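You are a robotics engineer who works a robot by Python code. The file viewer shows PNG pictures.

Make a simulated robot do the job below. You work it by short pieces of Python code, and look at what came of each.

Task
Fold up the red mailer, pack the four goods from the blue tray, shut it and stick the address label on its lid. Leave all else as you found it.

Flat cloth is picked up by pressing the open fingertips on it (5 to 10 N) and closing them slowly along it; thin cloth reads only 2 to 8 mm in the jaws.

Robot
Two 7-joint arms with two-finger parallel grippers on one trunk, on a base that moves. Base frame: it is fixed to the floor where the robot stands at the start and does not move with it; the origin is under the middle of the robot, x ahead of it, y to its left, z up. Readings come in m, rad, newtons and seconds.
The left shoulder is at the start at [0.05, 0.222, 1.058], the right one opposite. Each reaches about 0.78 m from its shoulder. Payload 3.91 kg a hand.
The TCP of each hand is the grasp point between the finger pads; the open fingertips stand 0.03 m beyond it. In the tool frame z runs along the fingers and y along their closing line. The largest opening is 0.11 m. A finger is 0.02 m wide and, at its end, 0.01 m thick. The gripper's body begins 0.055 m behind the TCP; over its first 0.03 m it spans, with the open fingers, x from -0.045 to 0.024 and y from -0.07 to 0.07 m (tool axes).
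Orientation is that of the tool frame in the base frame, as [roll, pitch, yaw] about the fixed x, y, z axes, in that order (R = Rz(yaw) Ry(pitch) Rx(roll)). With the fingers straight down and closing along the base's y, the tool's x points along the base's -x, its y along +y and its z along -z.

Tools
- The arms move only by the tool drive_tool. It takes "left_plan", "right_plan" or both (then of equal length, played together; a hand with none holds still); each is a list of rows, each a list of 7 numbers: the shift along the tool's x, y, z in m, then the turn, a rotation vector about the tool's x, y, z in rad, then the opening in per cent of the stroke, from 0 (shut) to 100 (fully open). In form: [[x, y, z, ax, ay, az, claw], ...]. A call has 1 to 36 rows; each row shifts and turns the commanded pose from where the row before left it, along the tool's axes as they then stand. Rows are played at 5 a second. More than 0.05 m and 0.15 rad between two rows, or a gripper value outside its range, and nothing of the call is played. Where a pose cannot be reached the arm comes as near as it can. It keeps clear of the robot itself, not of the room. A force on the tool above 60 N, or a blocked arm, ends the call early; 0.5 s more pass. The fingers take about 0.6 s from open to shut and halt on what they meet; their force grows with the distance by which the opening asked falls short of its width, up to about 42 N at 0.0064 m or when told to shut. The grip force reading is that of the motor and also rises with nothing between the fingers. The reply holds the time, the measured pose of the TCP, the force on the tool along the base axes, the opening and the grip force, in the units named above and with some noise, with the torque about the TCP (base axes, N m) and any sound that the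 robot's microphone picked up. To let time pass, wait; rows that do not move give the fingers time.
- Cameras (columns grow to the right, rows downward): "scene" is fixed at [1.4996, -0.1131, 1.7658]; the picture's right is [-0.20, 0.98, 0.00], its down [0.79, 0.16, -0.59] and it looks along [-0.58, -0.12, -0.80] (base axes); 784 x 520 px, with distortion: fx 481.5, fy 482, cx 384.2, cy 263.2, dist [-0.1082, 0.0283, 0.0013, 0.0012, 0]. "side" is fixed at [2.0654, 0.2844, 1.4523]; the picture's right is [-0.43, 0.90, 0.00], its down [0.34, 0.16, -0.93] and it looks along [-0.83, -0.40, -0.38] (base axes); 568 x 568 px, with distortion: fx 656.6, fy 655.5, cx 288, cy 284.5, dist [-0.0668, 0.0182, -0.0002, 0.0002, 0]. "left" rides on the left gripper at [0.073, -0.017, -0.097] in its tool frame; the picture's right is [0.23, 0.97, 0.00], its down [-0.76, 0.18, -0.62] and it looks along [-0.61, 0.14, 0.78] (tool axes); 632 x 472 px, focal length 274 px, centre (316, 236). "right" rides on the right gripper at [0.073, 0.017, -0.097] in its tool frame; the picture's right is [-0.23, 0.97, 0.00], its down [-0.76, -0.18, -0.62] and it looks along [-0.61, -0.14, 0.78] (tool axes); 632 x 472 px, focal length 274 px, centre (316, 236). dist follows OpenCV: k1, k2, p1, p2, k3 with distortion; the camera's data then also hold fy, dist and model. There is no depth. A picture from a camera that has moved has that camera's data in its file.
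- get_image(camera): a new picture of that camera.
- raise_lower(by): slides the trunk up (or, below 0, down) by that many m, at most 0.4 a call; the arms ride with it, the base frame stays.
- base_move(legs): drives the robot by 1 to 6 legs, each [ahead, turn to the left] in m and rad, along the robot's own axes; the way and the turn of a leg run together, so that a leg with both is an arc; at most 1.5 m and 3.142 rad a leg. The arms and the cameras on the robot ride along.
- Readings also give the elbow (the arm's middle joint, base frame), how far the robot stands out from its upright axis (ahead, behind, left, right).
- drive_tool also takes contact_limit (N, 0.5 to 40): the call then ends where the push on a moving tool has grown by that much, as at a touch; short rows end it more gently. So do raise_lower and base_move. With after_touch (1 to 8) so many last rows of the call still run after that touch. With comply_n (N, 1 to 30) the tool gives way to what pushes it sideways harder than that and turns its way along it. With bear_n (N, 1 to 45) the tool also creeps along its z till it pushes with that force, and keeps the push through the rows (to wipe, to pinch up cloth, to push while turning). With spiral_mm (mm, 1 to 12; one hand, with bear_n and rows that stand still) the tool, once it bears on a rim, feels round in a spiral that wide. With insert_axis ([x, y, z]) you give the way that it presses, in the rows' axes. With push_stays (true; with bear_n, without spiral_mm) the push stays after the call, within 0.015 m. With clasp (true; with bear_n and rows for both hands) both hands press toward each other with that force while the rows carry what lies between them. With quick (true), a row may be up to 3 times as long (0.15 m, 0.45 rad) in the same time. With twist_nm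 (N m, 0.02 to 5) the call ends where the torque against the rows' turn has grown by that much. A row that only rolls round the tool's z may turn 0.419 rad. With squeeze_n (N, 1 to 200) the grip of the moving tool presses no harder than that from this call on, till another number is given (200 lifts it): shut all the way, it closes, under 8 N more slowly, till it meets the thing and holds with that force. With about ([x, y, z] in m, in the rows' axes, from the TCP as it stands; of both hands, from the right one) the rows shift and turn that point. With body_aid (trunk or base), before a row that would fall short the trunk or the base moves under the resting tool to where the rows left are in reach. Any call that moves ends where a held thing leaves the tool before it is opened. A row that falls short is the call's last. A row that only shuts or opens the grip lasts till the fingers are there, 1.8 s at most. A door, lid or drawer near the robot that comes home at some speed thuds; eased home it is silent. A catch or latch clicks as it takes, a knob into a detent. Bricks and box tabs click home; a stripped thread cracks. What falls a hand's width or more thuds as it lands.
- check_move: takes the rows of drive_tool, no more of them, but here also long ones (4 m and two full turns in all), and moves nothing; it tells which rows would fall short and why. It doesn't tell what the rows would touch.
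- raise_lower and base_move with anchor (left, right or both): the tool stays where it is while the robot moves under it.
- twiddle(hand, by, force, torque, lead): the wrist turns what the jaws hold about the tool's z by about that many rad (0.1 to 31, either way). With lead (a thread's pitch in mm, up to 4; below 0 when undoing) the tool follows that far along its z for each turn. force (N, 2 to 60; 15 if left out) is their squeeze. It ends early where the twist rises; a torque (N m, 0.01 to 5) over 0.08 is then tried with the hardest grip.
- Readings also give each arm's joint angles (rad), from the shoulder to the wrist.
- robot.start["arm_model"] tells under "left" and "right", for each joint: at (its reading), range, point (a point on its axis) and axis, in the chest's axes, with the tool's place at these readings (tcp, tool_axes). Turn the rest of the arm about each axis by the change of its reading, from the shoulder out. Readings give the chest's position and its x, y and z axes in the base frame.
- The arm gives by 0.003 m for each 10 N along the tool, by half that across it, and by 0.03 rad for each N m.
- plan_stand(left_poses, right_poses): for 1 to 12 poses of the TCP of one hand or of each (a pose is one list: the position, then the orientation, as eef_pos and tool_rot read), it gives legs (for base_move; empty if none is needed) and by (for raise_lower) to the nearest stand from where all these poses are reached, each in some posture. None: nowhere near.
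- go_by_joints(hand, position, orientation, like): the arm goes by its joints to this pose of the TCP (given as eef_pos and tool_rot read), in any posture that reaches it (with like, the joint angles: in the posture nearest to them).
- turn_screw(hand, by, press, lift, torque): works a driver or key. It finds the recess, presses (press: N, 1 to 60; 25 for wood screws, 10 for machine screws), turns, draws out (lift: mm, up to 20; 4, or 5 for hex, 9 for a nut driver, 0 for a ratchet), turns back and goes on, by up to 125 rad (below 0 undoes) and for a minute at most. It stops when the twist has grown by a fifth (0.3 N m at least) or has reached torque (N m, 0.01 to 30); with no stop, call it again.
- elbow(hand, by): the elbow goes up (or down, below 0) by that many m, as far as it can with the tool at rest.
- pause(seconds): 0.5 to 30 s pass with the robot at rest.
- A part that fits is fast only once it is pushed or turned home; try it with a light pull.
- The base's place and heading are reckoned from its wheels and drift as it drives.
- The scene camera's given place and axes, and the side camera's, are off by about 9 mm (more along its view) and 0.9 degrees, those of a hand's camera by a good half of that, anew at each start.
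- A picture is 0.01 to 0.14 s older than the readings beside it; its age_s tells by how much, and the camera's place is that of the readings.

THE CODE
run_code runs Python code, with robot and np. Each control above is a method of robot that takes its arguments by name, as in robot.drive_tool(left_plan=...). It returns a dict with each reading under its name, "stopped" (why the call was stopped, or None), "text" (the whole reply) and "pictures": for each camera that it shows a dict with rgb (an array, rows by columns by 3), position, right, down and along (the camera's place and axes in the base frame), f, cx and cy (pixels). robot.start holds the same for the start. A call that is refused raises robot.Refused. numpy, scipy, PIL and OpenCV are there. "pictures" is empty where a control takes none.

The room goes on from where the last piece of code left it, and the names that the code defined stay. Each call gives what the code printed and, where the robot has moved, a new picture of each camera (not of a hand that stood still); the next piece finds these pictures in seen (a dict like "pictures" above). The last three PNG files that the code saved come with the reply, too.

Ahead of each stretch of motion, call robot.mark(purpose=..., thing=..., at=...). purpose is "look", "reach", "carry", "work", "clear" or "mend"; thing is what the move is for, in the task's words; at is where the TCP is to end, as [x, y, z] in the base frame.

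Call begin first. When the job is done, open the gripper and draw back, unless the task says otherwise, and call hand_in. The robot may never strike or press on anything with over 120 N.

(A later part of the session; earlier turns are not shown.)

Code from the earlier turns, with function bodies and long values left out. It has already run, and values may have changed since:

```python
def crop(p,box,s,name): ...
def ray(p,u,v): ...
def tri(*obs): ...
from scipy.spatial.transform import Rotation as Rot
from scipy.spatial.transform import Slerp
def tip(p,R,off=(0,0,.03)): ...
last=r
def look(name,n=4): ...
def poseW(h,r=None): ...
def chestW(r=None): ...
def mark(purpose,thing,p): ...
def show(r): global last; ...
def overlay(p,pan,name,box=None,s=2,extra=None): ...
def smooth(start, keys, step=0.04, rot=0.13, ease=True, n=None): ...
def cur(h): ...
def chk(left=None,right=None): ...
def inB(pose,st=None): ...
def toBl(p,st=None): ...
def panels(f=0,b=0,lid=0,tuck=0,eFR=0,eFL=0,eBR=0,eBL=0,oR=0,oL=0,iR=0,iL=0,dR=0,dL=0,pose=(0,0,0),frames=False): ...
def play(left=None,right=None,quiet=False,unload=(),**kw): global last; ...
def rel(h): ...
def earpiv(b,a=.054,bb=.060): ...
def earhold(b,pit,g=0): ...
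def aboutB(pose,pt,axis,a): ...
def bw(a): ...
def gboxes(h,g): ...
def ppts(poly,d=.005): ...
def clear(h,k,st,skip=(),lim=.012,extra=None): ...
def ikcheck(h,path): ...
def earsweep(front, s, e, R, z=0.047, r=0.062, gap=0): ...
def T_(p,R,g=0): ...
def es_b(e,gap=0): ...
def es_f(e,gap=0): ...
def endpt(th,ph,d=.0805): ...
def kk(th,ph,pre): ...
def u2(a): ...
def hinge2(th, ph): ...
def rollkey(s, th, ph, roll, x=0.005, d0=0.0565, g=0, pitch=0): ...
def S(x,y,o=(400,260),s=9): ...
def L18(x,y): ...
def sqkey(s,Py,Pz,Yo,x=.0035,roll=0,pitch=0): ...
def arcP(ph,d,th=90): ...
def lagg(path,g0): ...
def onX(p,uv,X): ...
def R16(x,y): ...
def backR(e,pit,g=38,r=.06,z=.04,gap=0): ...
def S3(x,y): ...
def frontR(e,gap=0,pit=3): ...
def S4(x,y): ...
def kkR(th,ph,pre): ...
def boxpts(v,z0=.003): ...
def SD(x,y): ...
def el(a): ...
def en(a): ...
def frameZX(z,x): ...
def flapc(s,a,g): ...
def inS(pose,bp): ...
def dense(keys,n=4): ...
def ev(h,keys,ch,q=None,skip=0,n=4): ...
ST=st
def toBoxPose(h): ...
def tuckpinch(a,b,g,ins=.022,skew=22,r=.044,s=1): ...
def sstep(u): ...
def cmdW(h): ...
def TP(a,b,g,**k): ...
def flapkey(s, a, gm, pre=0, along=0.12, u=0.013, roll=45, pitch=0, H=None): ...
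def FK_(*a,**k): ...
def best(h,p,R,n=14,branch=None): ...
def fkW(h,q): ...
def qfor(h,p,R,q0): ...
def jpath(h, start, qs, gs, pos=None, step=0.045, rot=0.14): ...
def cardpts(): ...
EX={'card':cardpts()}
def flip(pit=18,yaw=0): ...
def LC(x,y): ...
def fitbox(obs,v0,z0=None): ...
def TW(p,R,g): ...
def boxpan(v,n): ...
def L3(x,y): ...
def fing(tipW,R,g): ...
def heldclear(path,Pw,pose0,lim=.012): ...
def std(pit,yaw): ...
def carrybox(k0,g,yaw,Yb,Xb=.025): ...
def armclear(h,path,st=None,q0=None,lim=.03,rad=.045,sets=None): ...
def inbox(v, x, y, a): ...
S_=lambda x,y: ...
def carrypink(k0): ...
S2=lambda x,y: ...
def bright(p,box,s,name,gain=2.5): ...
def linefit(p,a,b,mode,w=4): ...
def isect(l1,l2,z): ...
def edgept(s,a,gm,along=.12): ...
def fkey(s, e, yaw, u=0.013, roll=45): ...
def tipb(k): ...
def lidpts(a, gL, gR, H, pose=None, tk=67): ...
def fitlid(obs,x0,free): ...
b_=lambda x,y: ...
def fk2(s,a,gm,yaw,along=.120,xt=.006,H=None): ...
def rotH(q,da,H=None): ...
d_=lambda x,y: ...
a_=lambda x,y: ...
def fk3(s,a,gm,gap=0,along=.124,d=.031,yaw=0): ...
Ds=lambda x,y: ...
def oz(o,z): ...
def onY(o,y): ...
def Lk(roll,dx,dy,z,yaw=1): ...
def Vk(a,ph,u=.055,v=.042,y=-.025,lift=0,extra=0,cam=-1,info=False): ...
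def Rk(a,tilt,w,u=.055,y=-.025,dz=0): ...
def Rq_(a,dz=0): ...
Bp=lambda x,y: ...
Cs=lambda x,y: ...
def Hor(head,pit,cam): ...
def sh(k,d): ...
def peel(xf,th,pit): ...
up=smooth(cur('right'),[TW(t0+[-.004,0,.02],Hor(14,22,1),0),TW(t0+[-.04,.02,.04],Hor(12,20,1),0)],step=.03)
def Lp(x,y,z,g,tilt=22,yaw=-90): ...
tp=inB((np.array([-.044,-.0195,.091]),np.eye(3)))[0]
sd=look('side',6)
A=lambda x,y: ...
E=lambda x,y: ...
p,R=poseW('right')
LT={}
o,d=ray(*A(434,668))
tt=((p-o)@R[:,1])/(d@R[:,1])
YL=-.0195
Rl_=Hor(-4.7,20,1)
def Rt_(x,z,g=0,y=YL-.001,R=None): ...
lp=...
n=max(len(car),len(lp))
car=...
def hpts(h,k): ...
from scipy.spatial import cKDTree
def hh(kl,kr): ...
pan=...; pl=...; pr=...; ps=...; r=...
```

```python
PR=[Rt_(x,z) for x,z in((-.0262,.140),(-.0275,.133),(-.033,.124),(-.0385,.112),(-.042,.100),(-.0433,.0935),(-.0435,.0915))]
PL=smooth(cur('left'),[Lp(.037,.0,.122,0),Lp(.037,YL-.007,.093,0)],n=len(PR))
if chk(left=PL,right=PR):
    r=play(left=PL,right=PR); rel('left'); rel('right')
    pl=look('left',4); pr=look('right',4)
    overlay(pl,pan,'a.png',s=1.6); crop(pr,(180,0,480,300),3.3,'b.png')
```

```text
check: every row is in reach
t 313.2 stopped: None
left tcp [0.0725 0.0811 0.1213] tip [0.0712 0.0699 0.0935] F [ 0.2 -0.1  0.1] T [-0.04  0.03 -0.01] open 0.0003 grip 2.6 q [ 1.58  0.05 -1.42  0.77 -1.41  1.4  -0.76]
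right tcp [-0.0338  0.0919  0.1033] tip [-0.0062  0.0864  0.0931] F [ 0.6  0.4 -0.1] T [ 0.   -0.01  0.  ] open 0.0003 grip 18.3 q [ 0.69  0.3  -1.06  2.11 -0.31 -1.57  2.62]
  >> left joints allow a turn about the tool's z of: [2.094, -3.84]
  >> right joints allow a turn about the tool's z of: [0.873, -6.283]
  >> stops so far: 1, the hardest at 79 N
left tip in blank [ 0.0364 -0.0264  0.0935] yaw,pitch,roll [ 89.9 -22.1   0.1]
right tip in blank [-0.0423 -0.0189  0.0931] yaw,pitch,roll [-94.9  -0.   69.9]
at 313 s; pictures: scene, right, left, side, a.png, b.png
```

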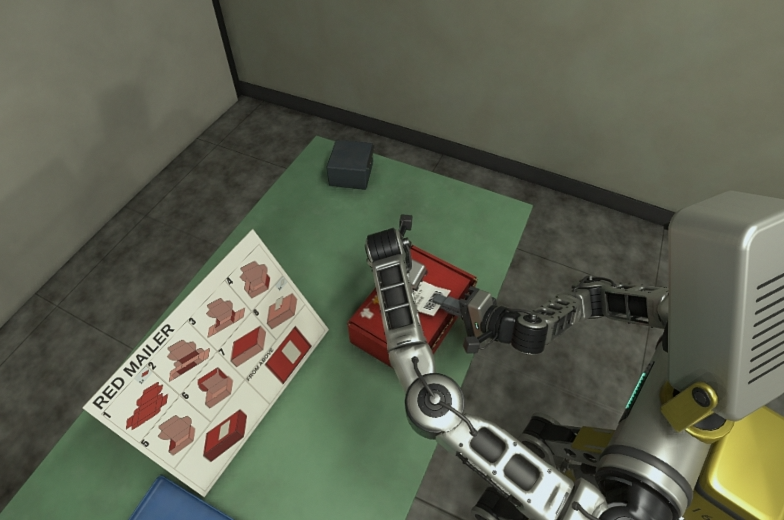

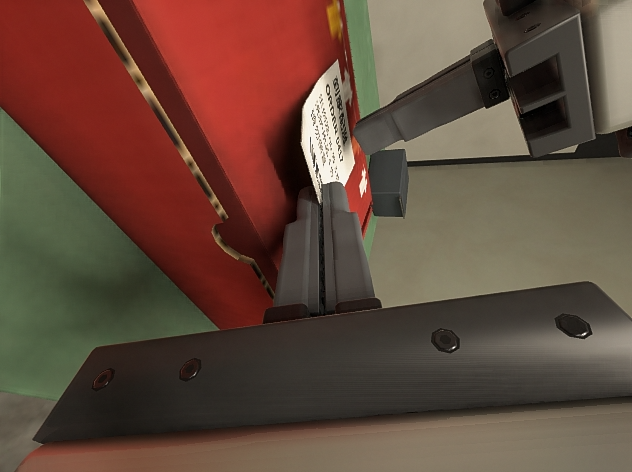

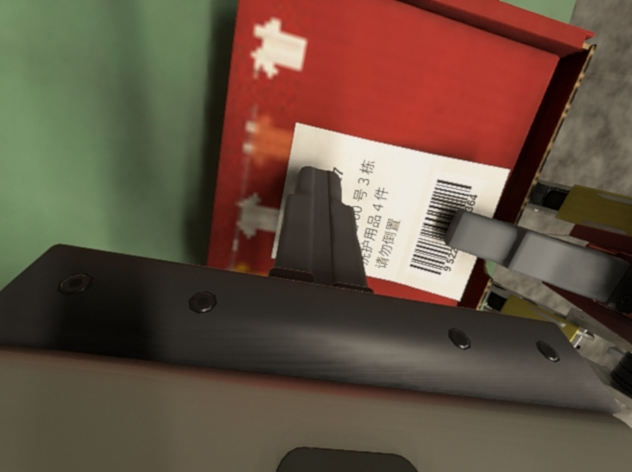

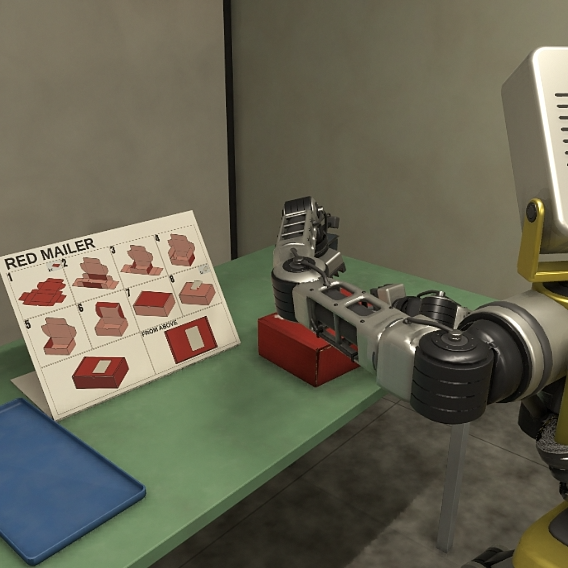

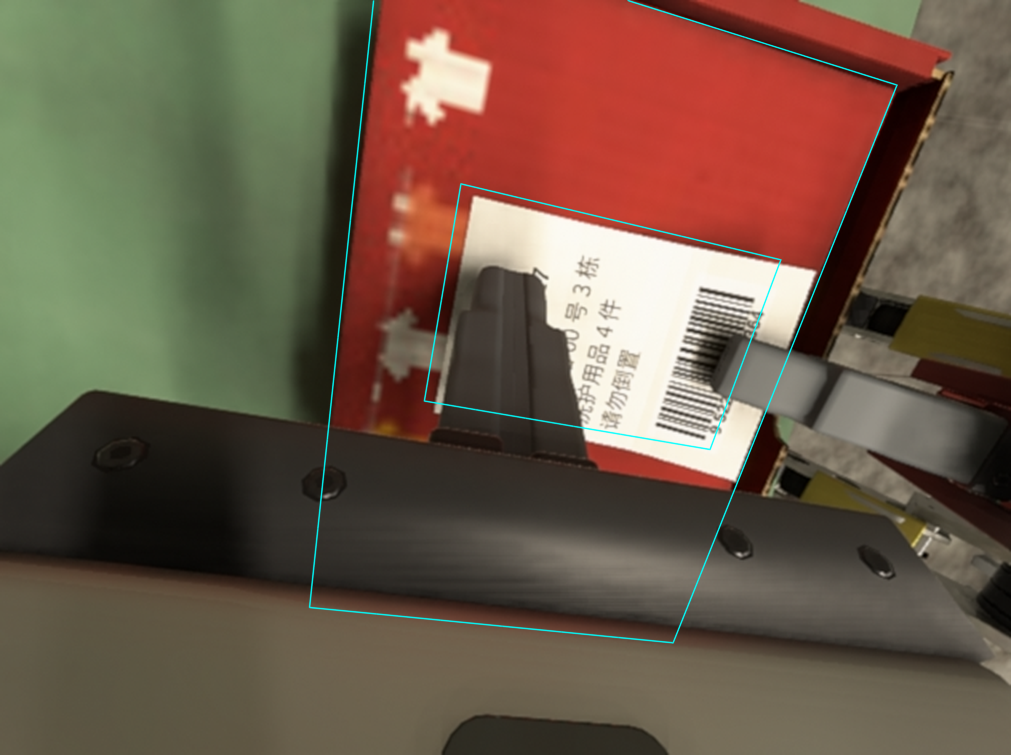

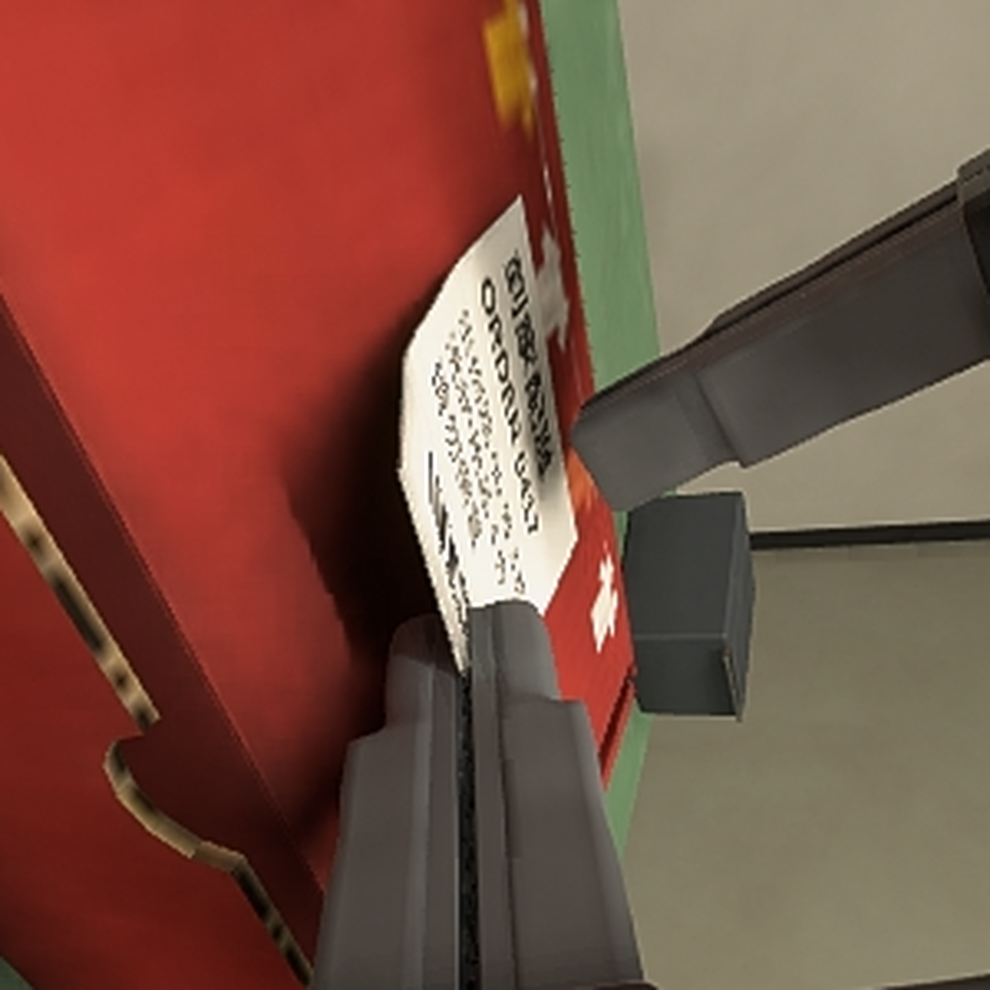

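```python
PL=[Lp(.0345,YL-.005,z,0) for z in(.087,.082,.078,.0775,.0775,.0775)]
mark('work','address label, pressed on the lid',PL[-1][0])
r=play(left=PL); rel('left'); rel('right')
```

```text
t 314.5 stopped: None
left tcp [0.0713 0.0841 0.1144] tip [0.0703 0.0729 0.0866] F [-0.9  1.2 10.7] T [0.   0.03 0.03] open 0.0003 grip 3.0 q [ 1.57  0.08 -1.43  0.81 -1.42  1.38 -0.74]
right tcp [-0.0339  0.0922  0.1036] tip [-0.0063  0.0866  0.0934] F [ 1.8 -0.9 -1.3] T [-0.16  0.01 -0.04] open 0.0003 grip 17.9 q [ 0.7   0.3  -1.06  2.11 -0.31 -1.57  2.62]
  >> left joints allow a turn about the tool's z of: [2.269, -3.84]
  >> stops so far: 1, the hardest at 79 N
left tip in blank [ 0.0352 -0.0236  0.0866] yaw,pitch,roll [ 90.1 -22.   -0.5]
right tip in blank [-0.0424 -0.0186  0.0934] yaw,pitch,roll [-94.9   0.3  70. ]
at 315 s; pictures: scene, left, side
```

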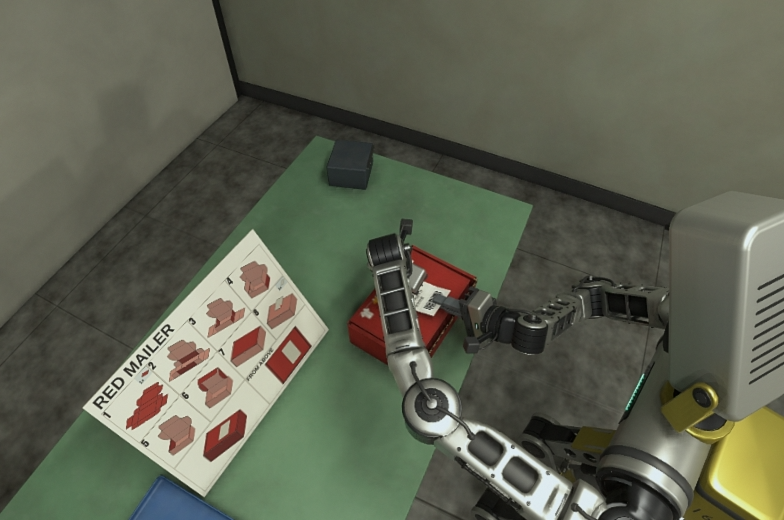

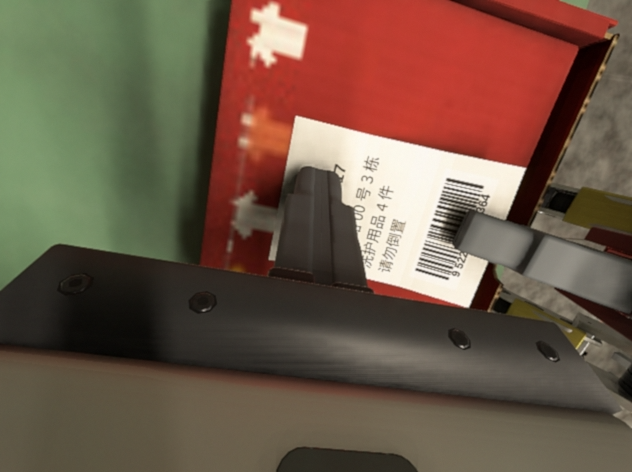

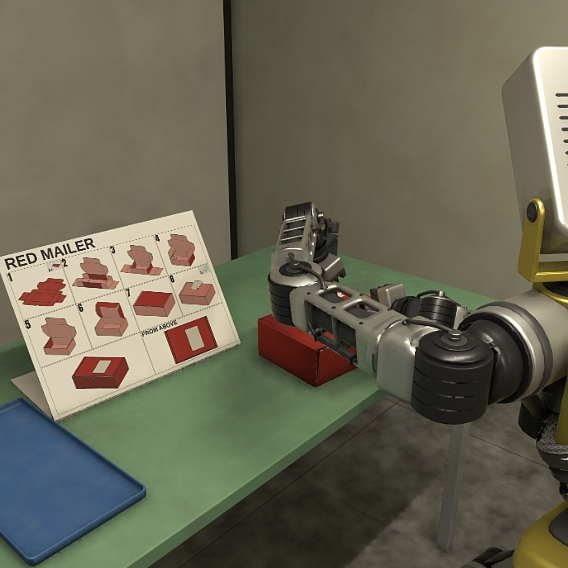

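```python
p,R=poseW('right'); z=R[:,2]
PR=[(p+[0,0,.002],R,8),(p+[0,0,.003],R,8),(p+[0,0,.003]-.008*z,R,8),(p+[0,0,.002]-.022*z,R,8)]
PR+=smooth(PR[-1],[(p+[0,-.02,.012]-.045*z,R,20),TW([-.075,-.07,.16],Hor(0,30,1),60)],step=.04)
for i,k in enumerate(PR):
    c=clear('right',k,ST,lim=.008)
    if c: print(i,c)
if chk(right=PR):
    mark('clear','address label',PR[-1][0])
    r=play(right=PR,unload=('right',)); rel('left')
    pl=look('left',4); overlay(pl,pan,'a.png',s=1.6)
```

```text
0 [('lid', 'tip-', 2), ('lid', 'f-', 2), ('tuck', 'f-', 6)]
1 [('lid', 'tip-', 3), ('lid', 'f-', 3), ('tuck', 'f-', 7)]
2 [('lid', 'tip-', 5), ('lid', 'f-', 6), ('tuck', 'f-', 7)]
check: every row is in reach
t 317.1 stopped: None
left tcp [0.0713 0.0842 0.1141] tip [0.0702 0.0729 0.0864] F [ 1.2  1.  10.5] T [ 0.02 -0.02  0.  ] open 0.0003 grip 3.5 q [ 1.57  0.08 -1.43  0.81 -1.42  1.38 -0.74]
right tcp [-0.1    -0.0729  0.1713] tip [-0.074  -0.0727  0.1564] F [ 1.1 -0.3 -0.1] T [0.02 0.06 0.  ] open 0.0663 grip 0.1 q [ 0.55  0.93 -0.37  2.42  0.65 -1.36  2.28]
  >> right joints allow a turn about the tool's z of: [1.92, -5.76]
  >> stops so far: 1, the hardest at 79 N
left tip in blank [ 0.0351 -0.0235  0.0864] yaw,pitch,roll [ 90.  -22.1  -0.5]
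at 317 s; pictures: scene, right, side, a.png
```

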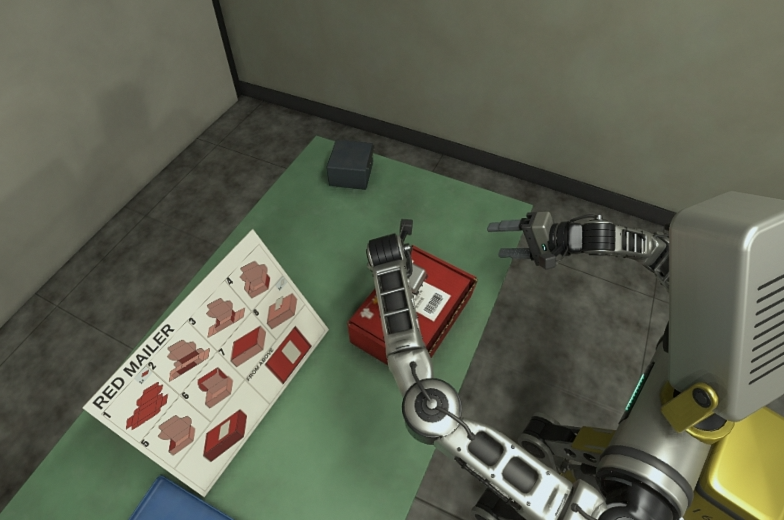

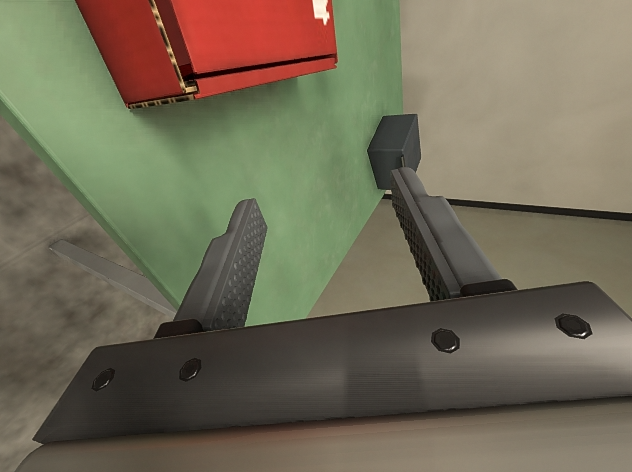

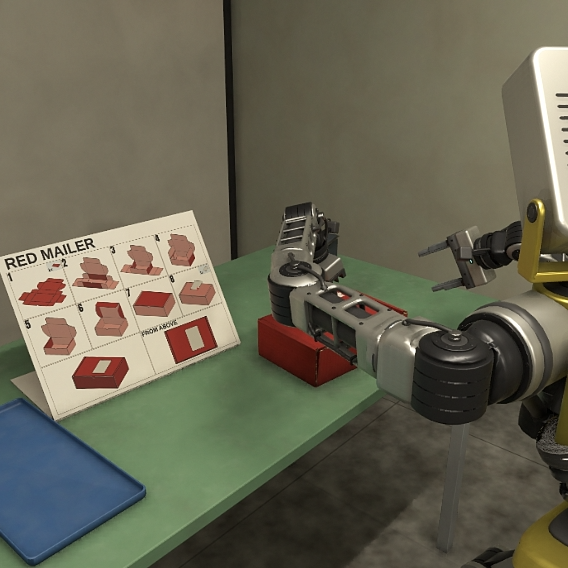

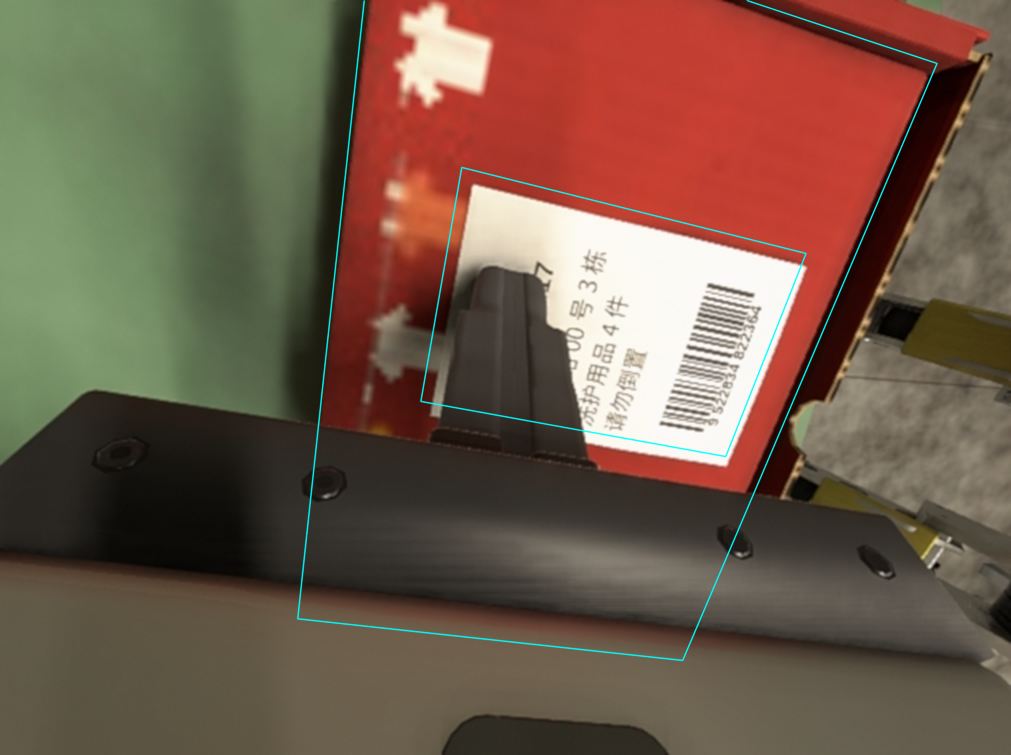

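```python
def dab(x):
    p,R=poseW('left'); t0=toBl(p+R[:,2]*.03); z1=t0[2]-.001; y=-.0235
    ks=[(t0[0],t0[2]+.009),(t0[0]+(x-t0[0])*.25,t0[2]+.018),(t0[0]+(x-t0[0])*.8,t0[2]+.018),(x,z1+.011),(x,z1+.003),(x,z1),(x,z1),(x,z1)]
    P=[Lp(a,y,b,0) for a,b in ks]; mark('work','address label, pressed on the lid',P[-1][0]); r=play(left=P); rel('left'); return r
r=dab(-.005)
print('F',np.round(last['left_wrist_force'],1))
if not r['stopped'] and 6<last['left_wrist_force'][2]<16:
    r=dab(-.043)
pl=look('left',4); overlay(pl,pan,'a.png',s=1.6)
```

```text
t 318.7 stopped: None
left tcp [0.0298 0.0888 0.1106] tip [0.0285 0.0775 0.0829] F [0.1 0.8 8.3] T [-0.    0.01  0.01] open 0.0003 grip 3.3 q [ 1.55  0.19 -1.44  1.12 -1.44  1.35 -0.56]
right tcp [-0.1    -0.0735  0.1716] tip [-0.074  -0.0732  0.1567] F [ 0.2 -1.4  0.2] T [-0.02 -0.01  0.  ] open 0.0663 grip 0.1 q [ 0.55  0.93 -0.37  2.42  0.65 -1.36  2.28]
  >> left joints allow a turn about the tool's z of: [2.443, -3.665]
  >> stops so far: 1, the hardest at 79 N
left tip in blank [-0.0068 -0.0237  0.0829] yaw,pitch,roll [ 90.1 -22.1  -0. ]
F [ 0.7 -0.3  8.3]
t 320.4 stopped: None
left tcp [-0.005   0.0923  0.1101] tip [-0.0063  0.0812  0.0823] F [-1.6  0.3 10.5] T [-0.03  0.03  0.02] open 0.0003 grip 3.0 q [ 1.55  0.26 -1.45  1.32 -1.46  1.33 -0.42]
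right tcp [-0.1003 -0.0734  0.1717] tip [-0.0743 -0.0732  0.1568] F [-0.2 -0.7 -0.5] T [-0.01  0.03  0.02] open 0.0663 grip 0.1 q [ 0.55  0.93 -0.37  2.42  0.65 -1.36  2.28]
  >> left joints allow a turn about the tool's z of: [2.443, -3.491]
  >> stops so far: 1, the hardest at 79 N
left tip in blank [-0.0418 -0.024   0.0823] yaw,pitch,roll [ 90.1 -21.9   0.1]
at 320 s; pictures: scene, left, side, a.png
```

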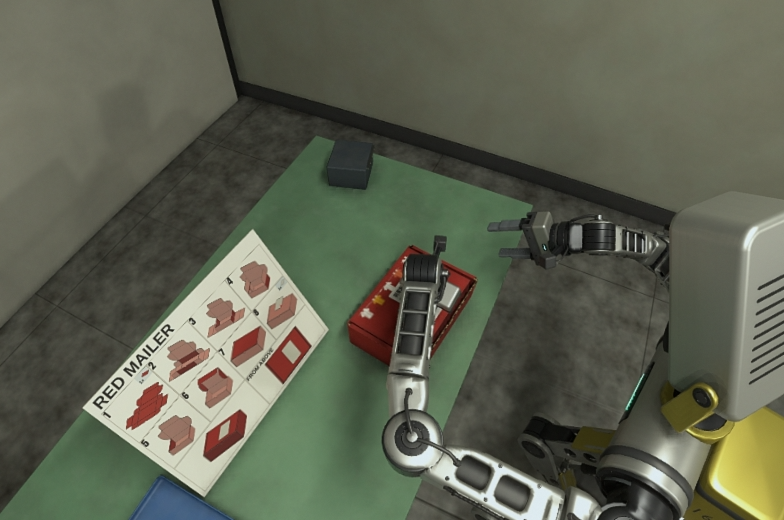

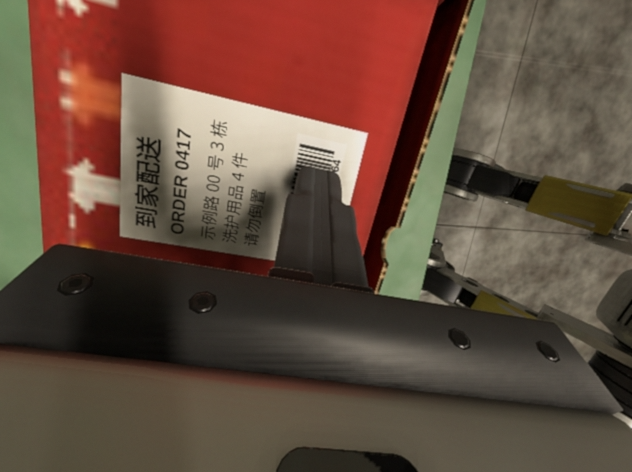

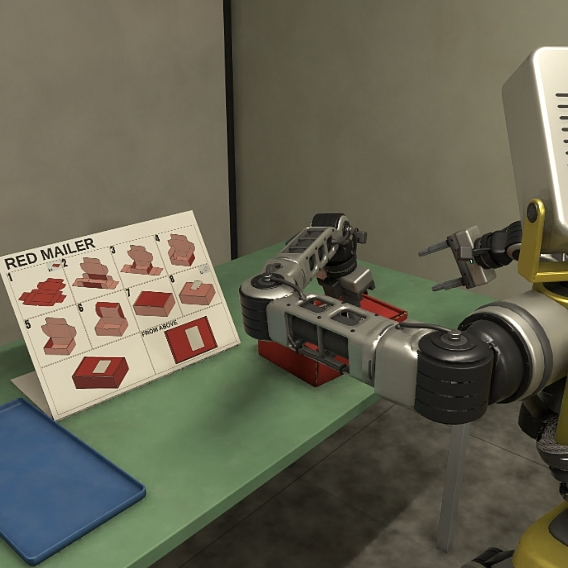

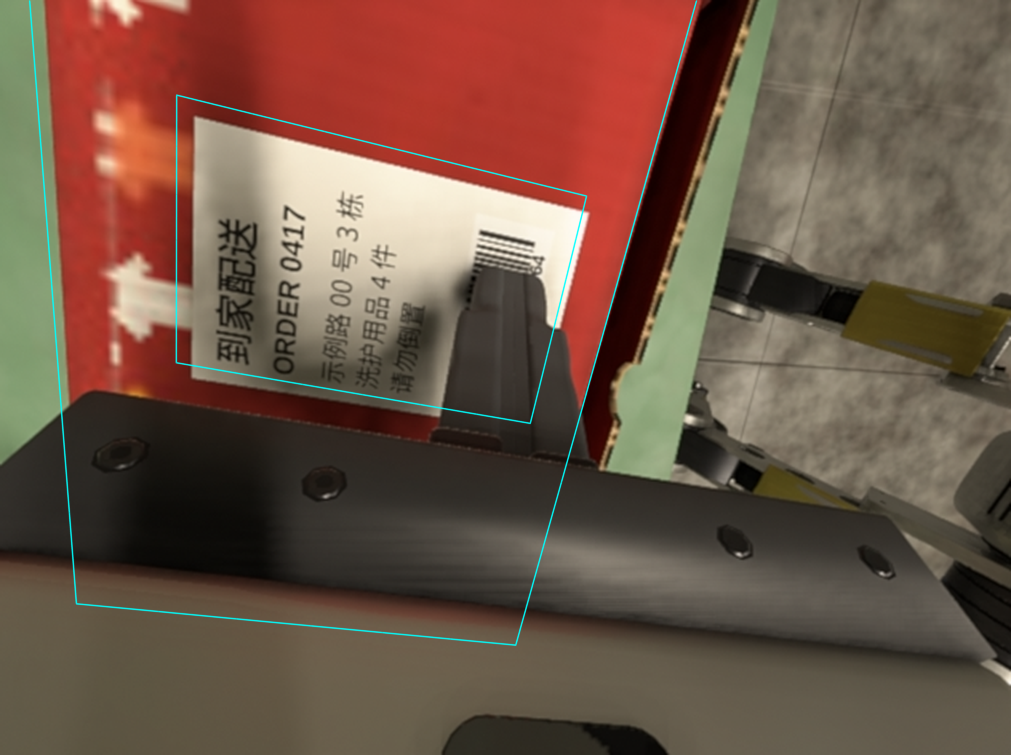

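```python
p,R=poseW('left'); t0=toBl(p+R[:,2]*.03)
PL=smooth(cur('left'),[Lp(t0[0],t0[1]+.003,t0[2]+.03,0),Lp(-.06,.06,.155,30,26),Lp(-.085,.20,.19,60,30)],step=.04)
if chk(left=PL):
    mark('clear','red mailer',PL[-1][0])
    r=play(left=PL,unload=('left',),squeeze_n=200)
    r=robot.pause(seconds=3); show(r)
    pl=look('left',6); ps=look('scene',8); sd=look('side',8); pr=look('right',6)
    crop(ps,(335,230,495,390),6.2,'a.png'); crop(sd,(240,270,430,400),5.2,'b.png'); crop(pr,(60,0,360,130),3.3,'c.png')
```

```text
check: every row is in reach
t 322.6 stopped: None
left tcp [-0.025   0.3215  0.2164] tip [-0.0269  0.3067  0.1904] F [ 0.2 -0.6 -0.2] T [ 0.02 -0.    0.01] open 0.0661 grip 0.0 q [ 1.62  0.99 -1.23  1.76 -1.14  1.53 -0.61]
right tcp [-0.0992 -0.0729  0.173 ] tip [-0.0732 -0.0726  0.1581] F [-0.2 -0.8  0.5] T [0.01 0.02 0.01] open 0.0663 grip 0.1 q [ 0.56  0.93 -0.37  2.42  0.66 -1.37  2.28]
  >> left joints allow a turn about the tool's z of: [2.443, -3.665]
  >> stops so far: 1, the hardest at 79 N
t 325.6 stopped: None
left tcp [-0.0248  0.3214  0.2162] tip [-0.0267  0.3066  0.1902] F [ 0.6 -0.3 -0.7] T [0.01 0.01 0.  ] open 0.0661 grip 0.0 q [ 1.62  0.99 -1.23  1.76 -1.14  1.53 -0.61]
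right tcp [-0.0992 -0.0728  0.173 ] tip [-0.0732 -0.0725  0.1581] F [-0.4  0.5  0.3] T [ 0.01 -0.01  0.03] open 0.0663 grip 0.1 q [ 0.56  0.93 -0.37  2.42  0.66 -1.37  2.28]
  >> stops so far: 1, the hardest at 79 N
at 326 s; pictures: scene, left, side, a.png, b.png, c.png
```

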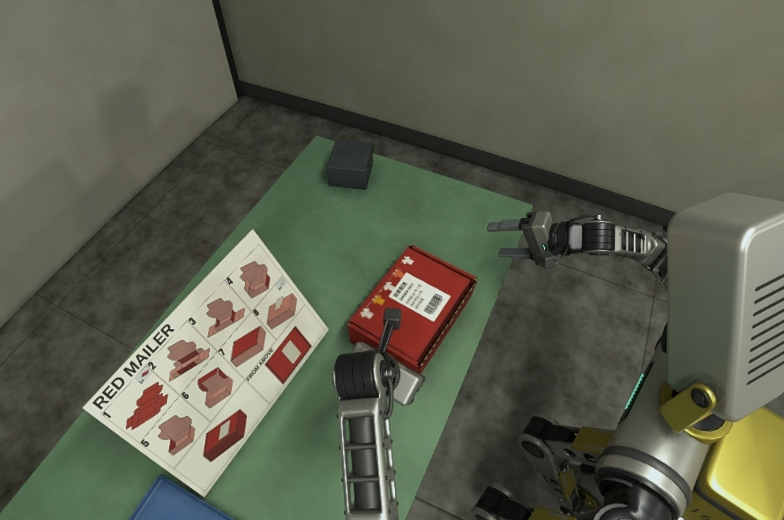

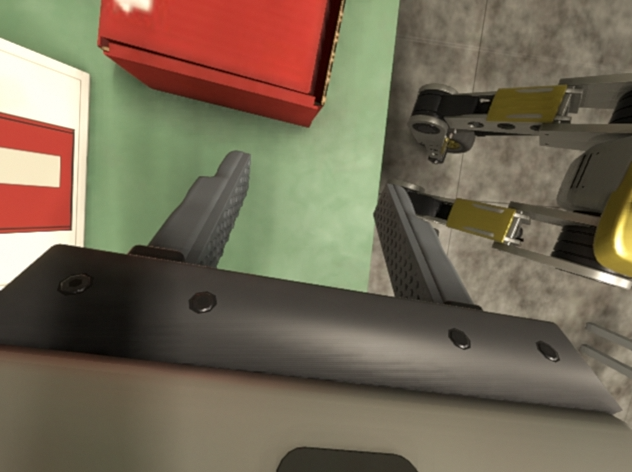

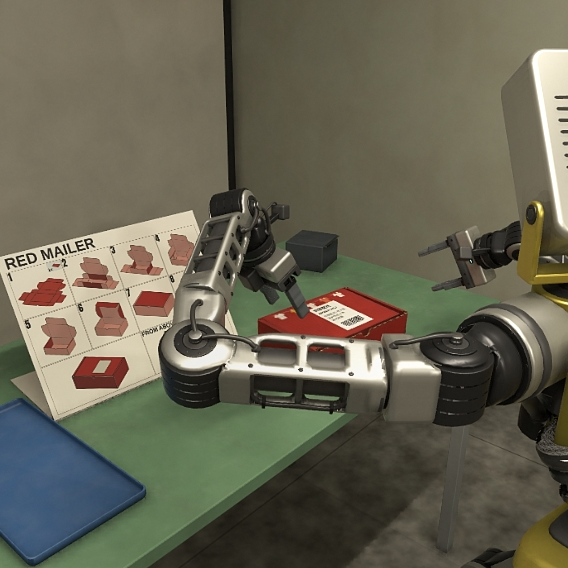

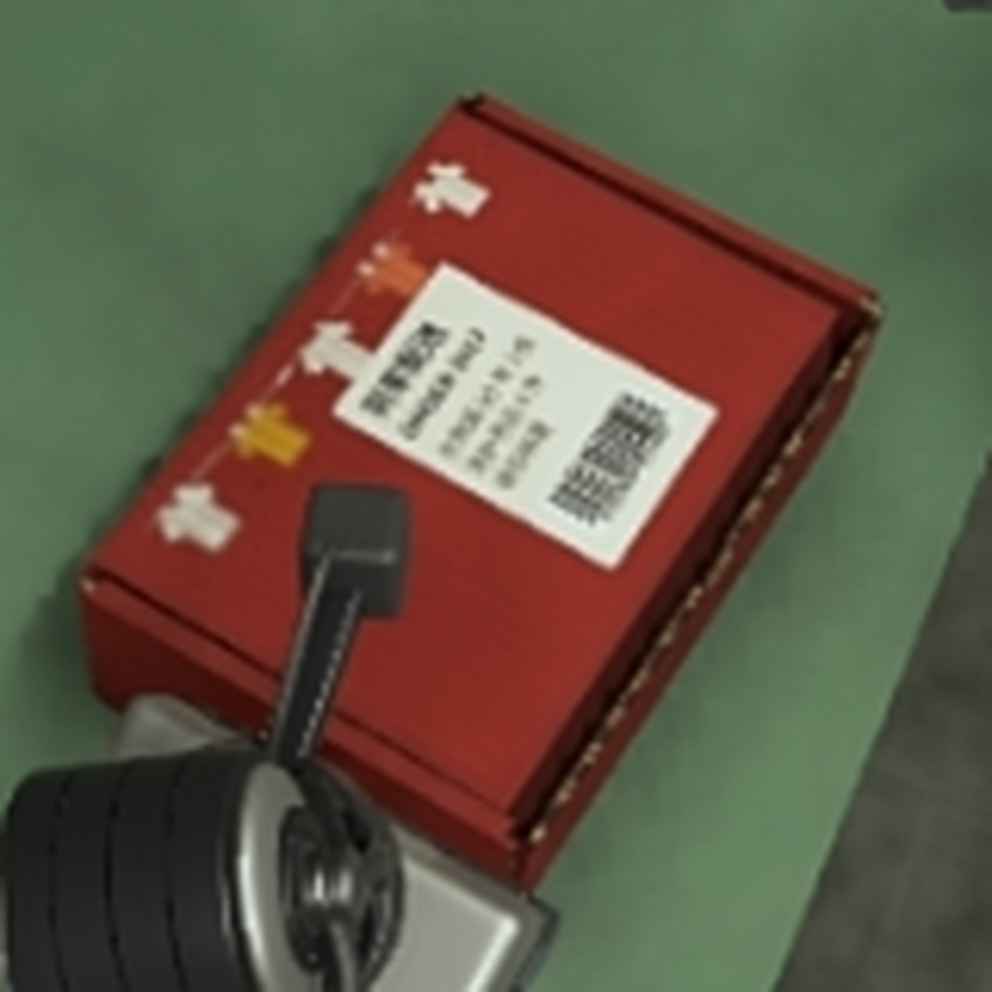

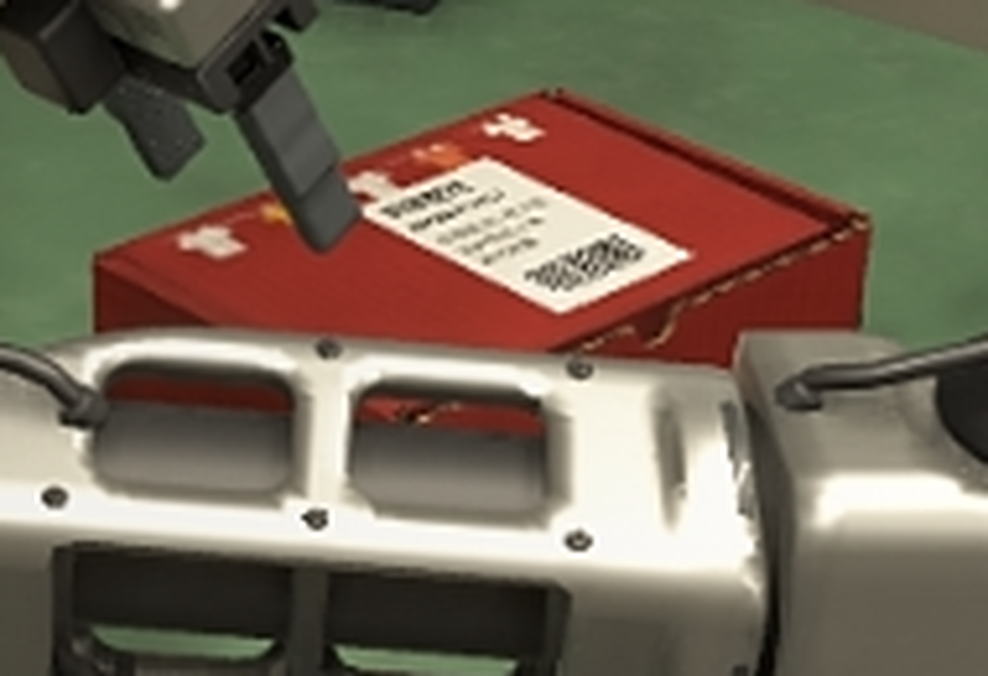

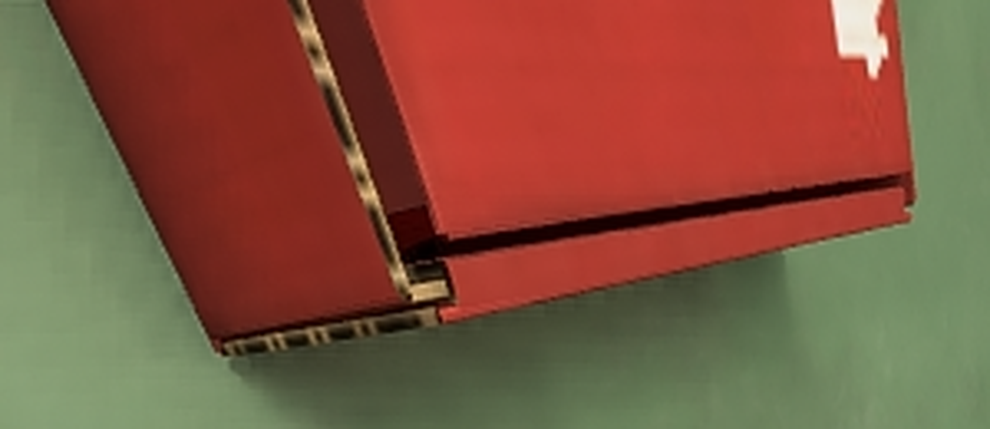

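```python
pr0=pr; ps0=ps
r=robot.pause(seconds=12)
pr=look('right',6); ps=look('scene',8)
crop(pr,(60,0,360,130),3.3,'a.png')
print('change on the box, scene picture:',np.abs(ps['rgb'].astype(float)-ps0['rgb'])[245:350,350:480].mean().round(2))
A=lambda x,y:(ps,*S(x,y,(335,230),6.2)); Bp=lambda x,y:(sd,*S(x,y,(240,270),5.2))
for n,o in {'farR':[A(443,263),Bp(486,157)],'nearR':[A(720,411),Bp(694,255)],'nearL':[A(613,570),Bp(560,314)],'farL':[A(333,409),Bp(358,211)]}.items():
    P_,e=tri(*o); print(n,np.round(toBl(P_),4),e)
```

```text
change on the box, scene picture: 0.31
farR [ 0.053  -0.0537  0.0805] [0.0002, 0.0002]
nearR [-0.0618 -0.0537  0.0776] [0.0004, 0.0004]
nearL [-0.0617  0.0222  0.0768] [0.0, 0.0]
farL [0.0531 0.0195 0.0781] [0.0005, 0.0005]
at 338 s; pictures: scene, side, a.png
```

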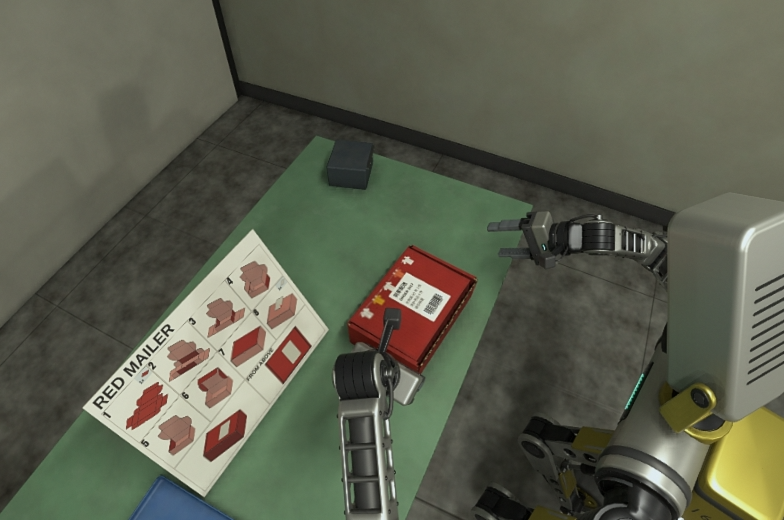

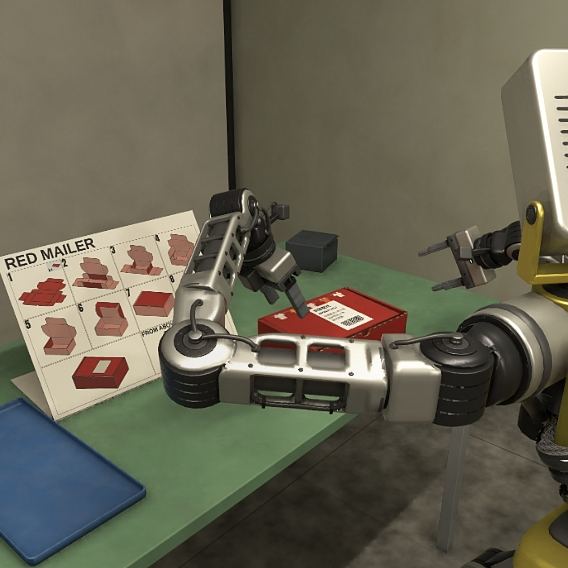

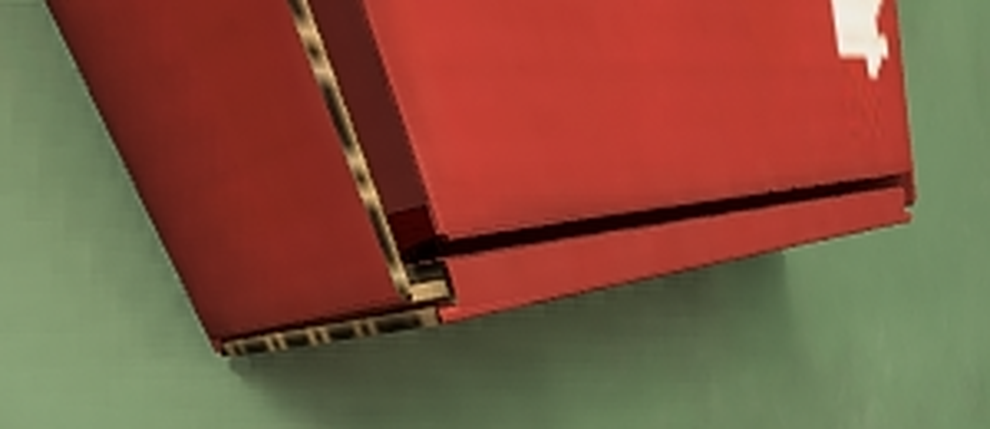

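Request:
hand_in()

```text
Handed in.
```

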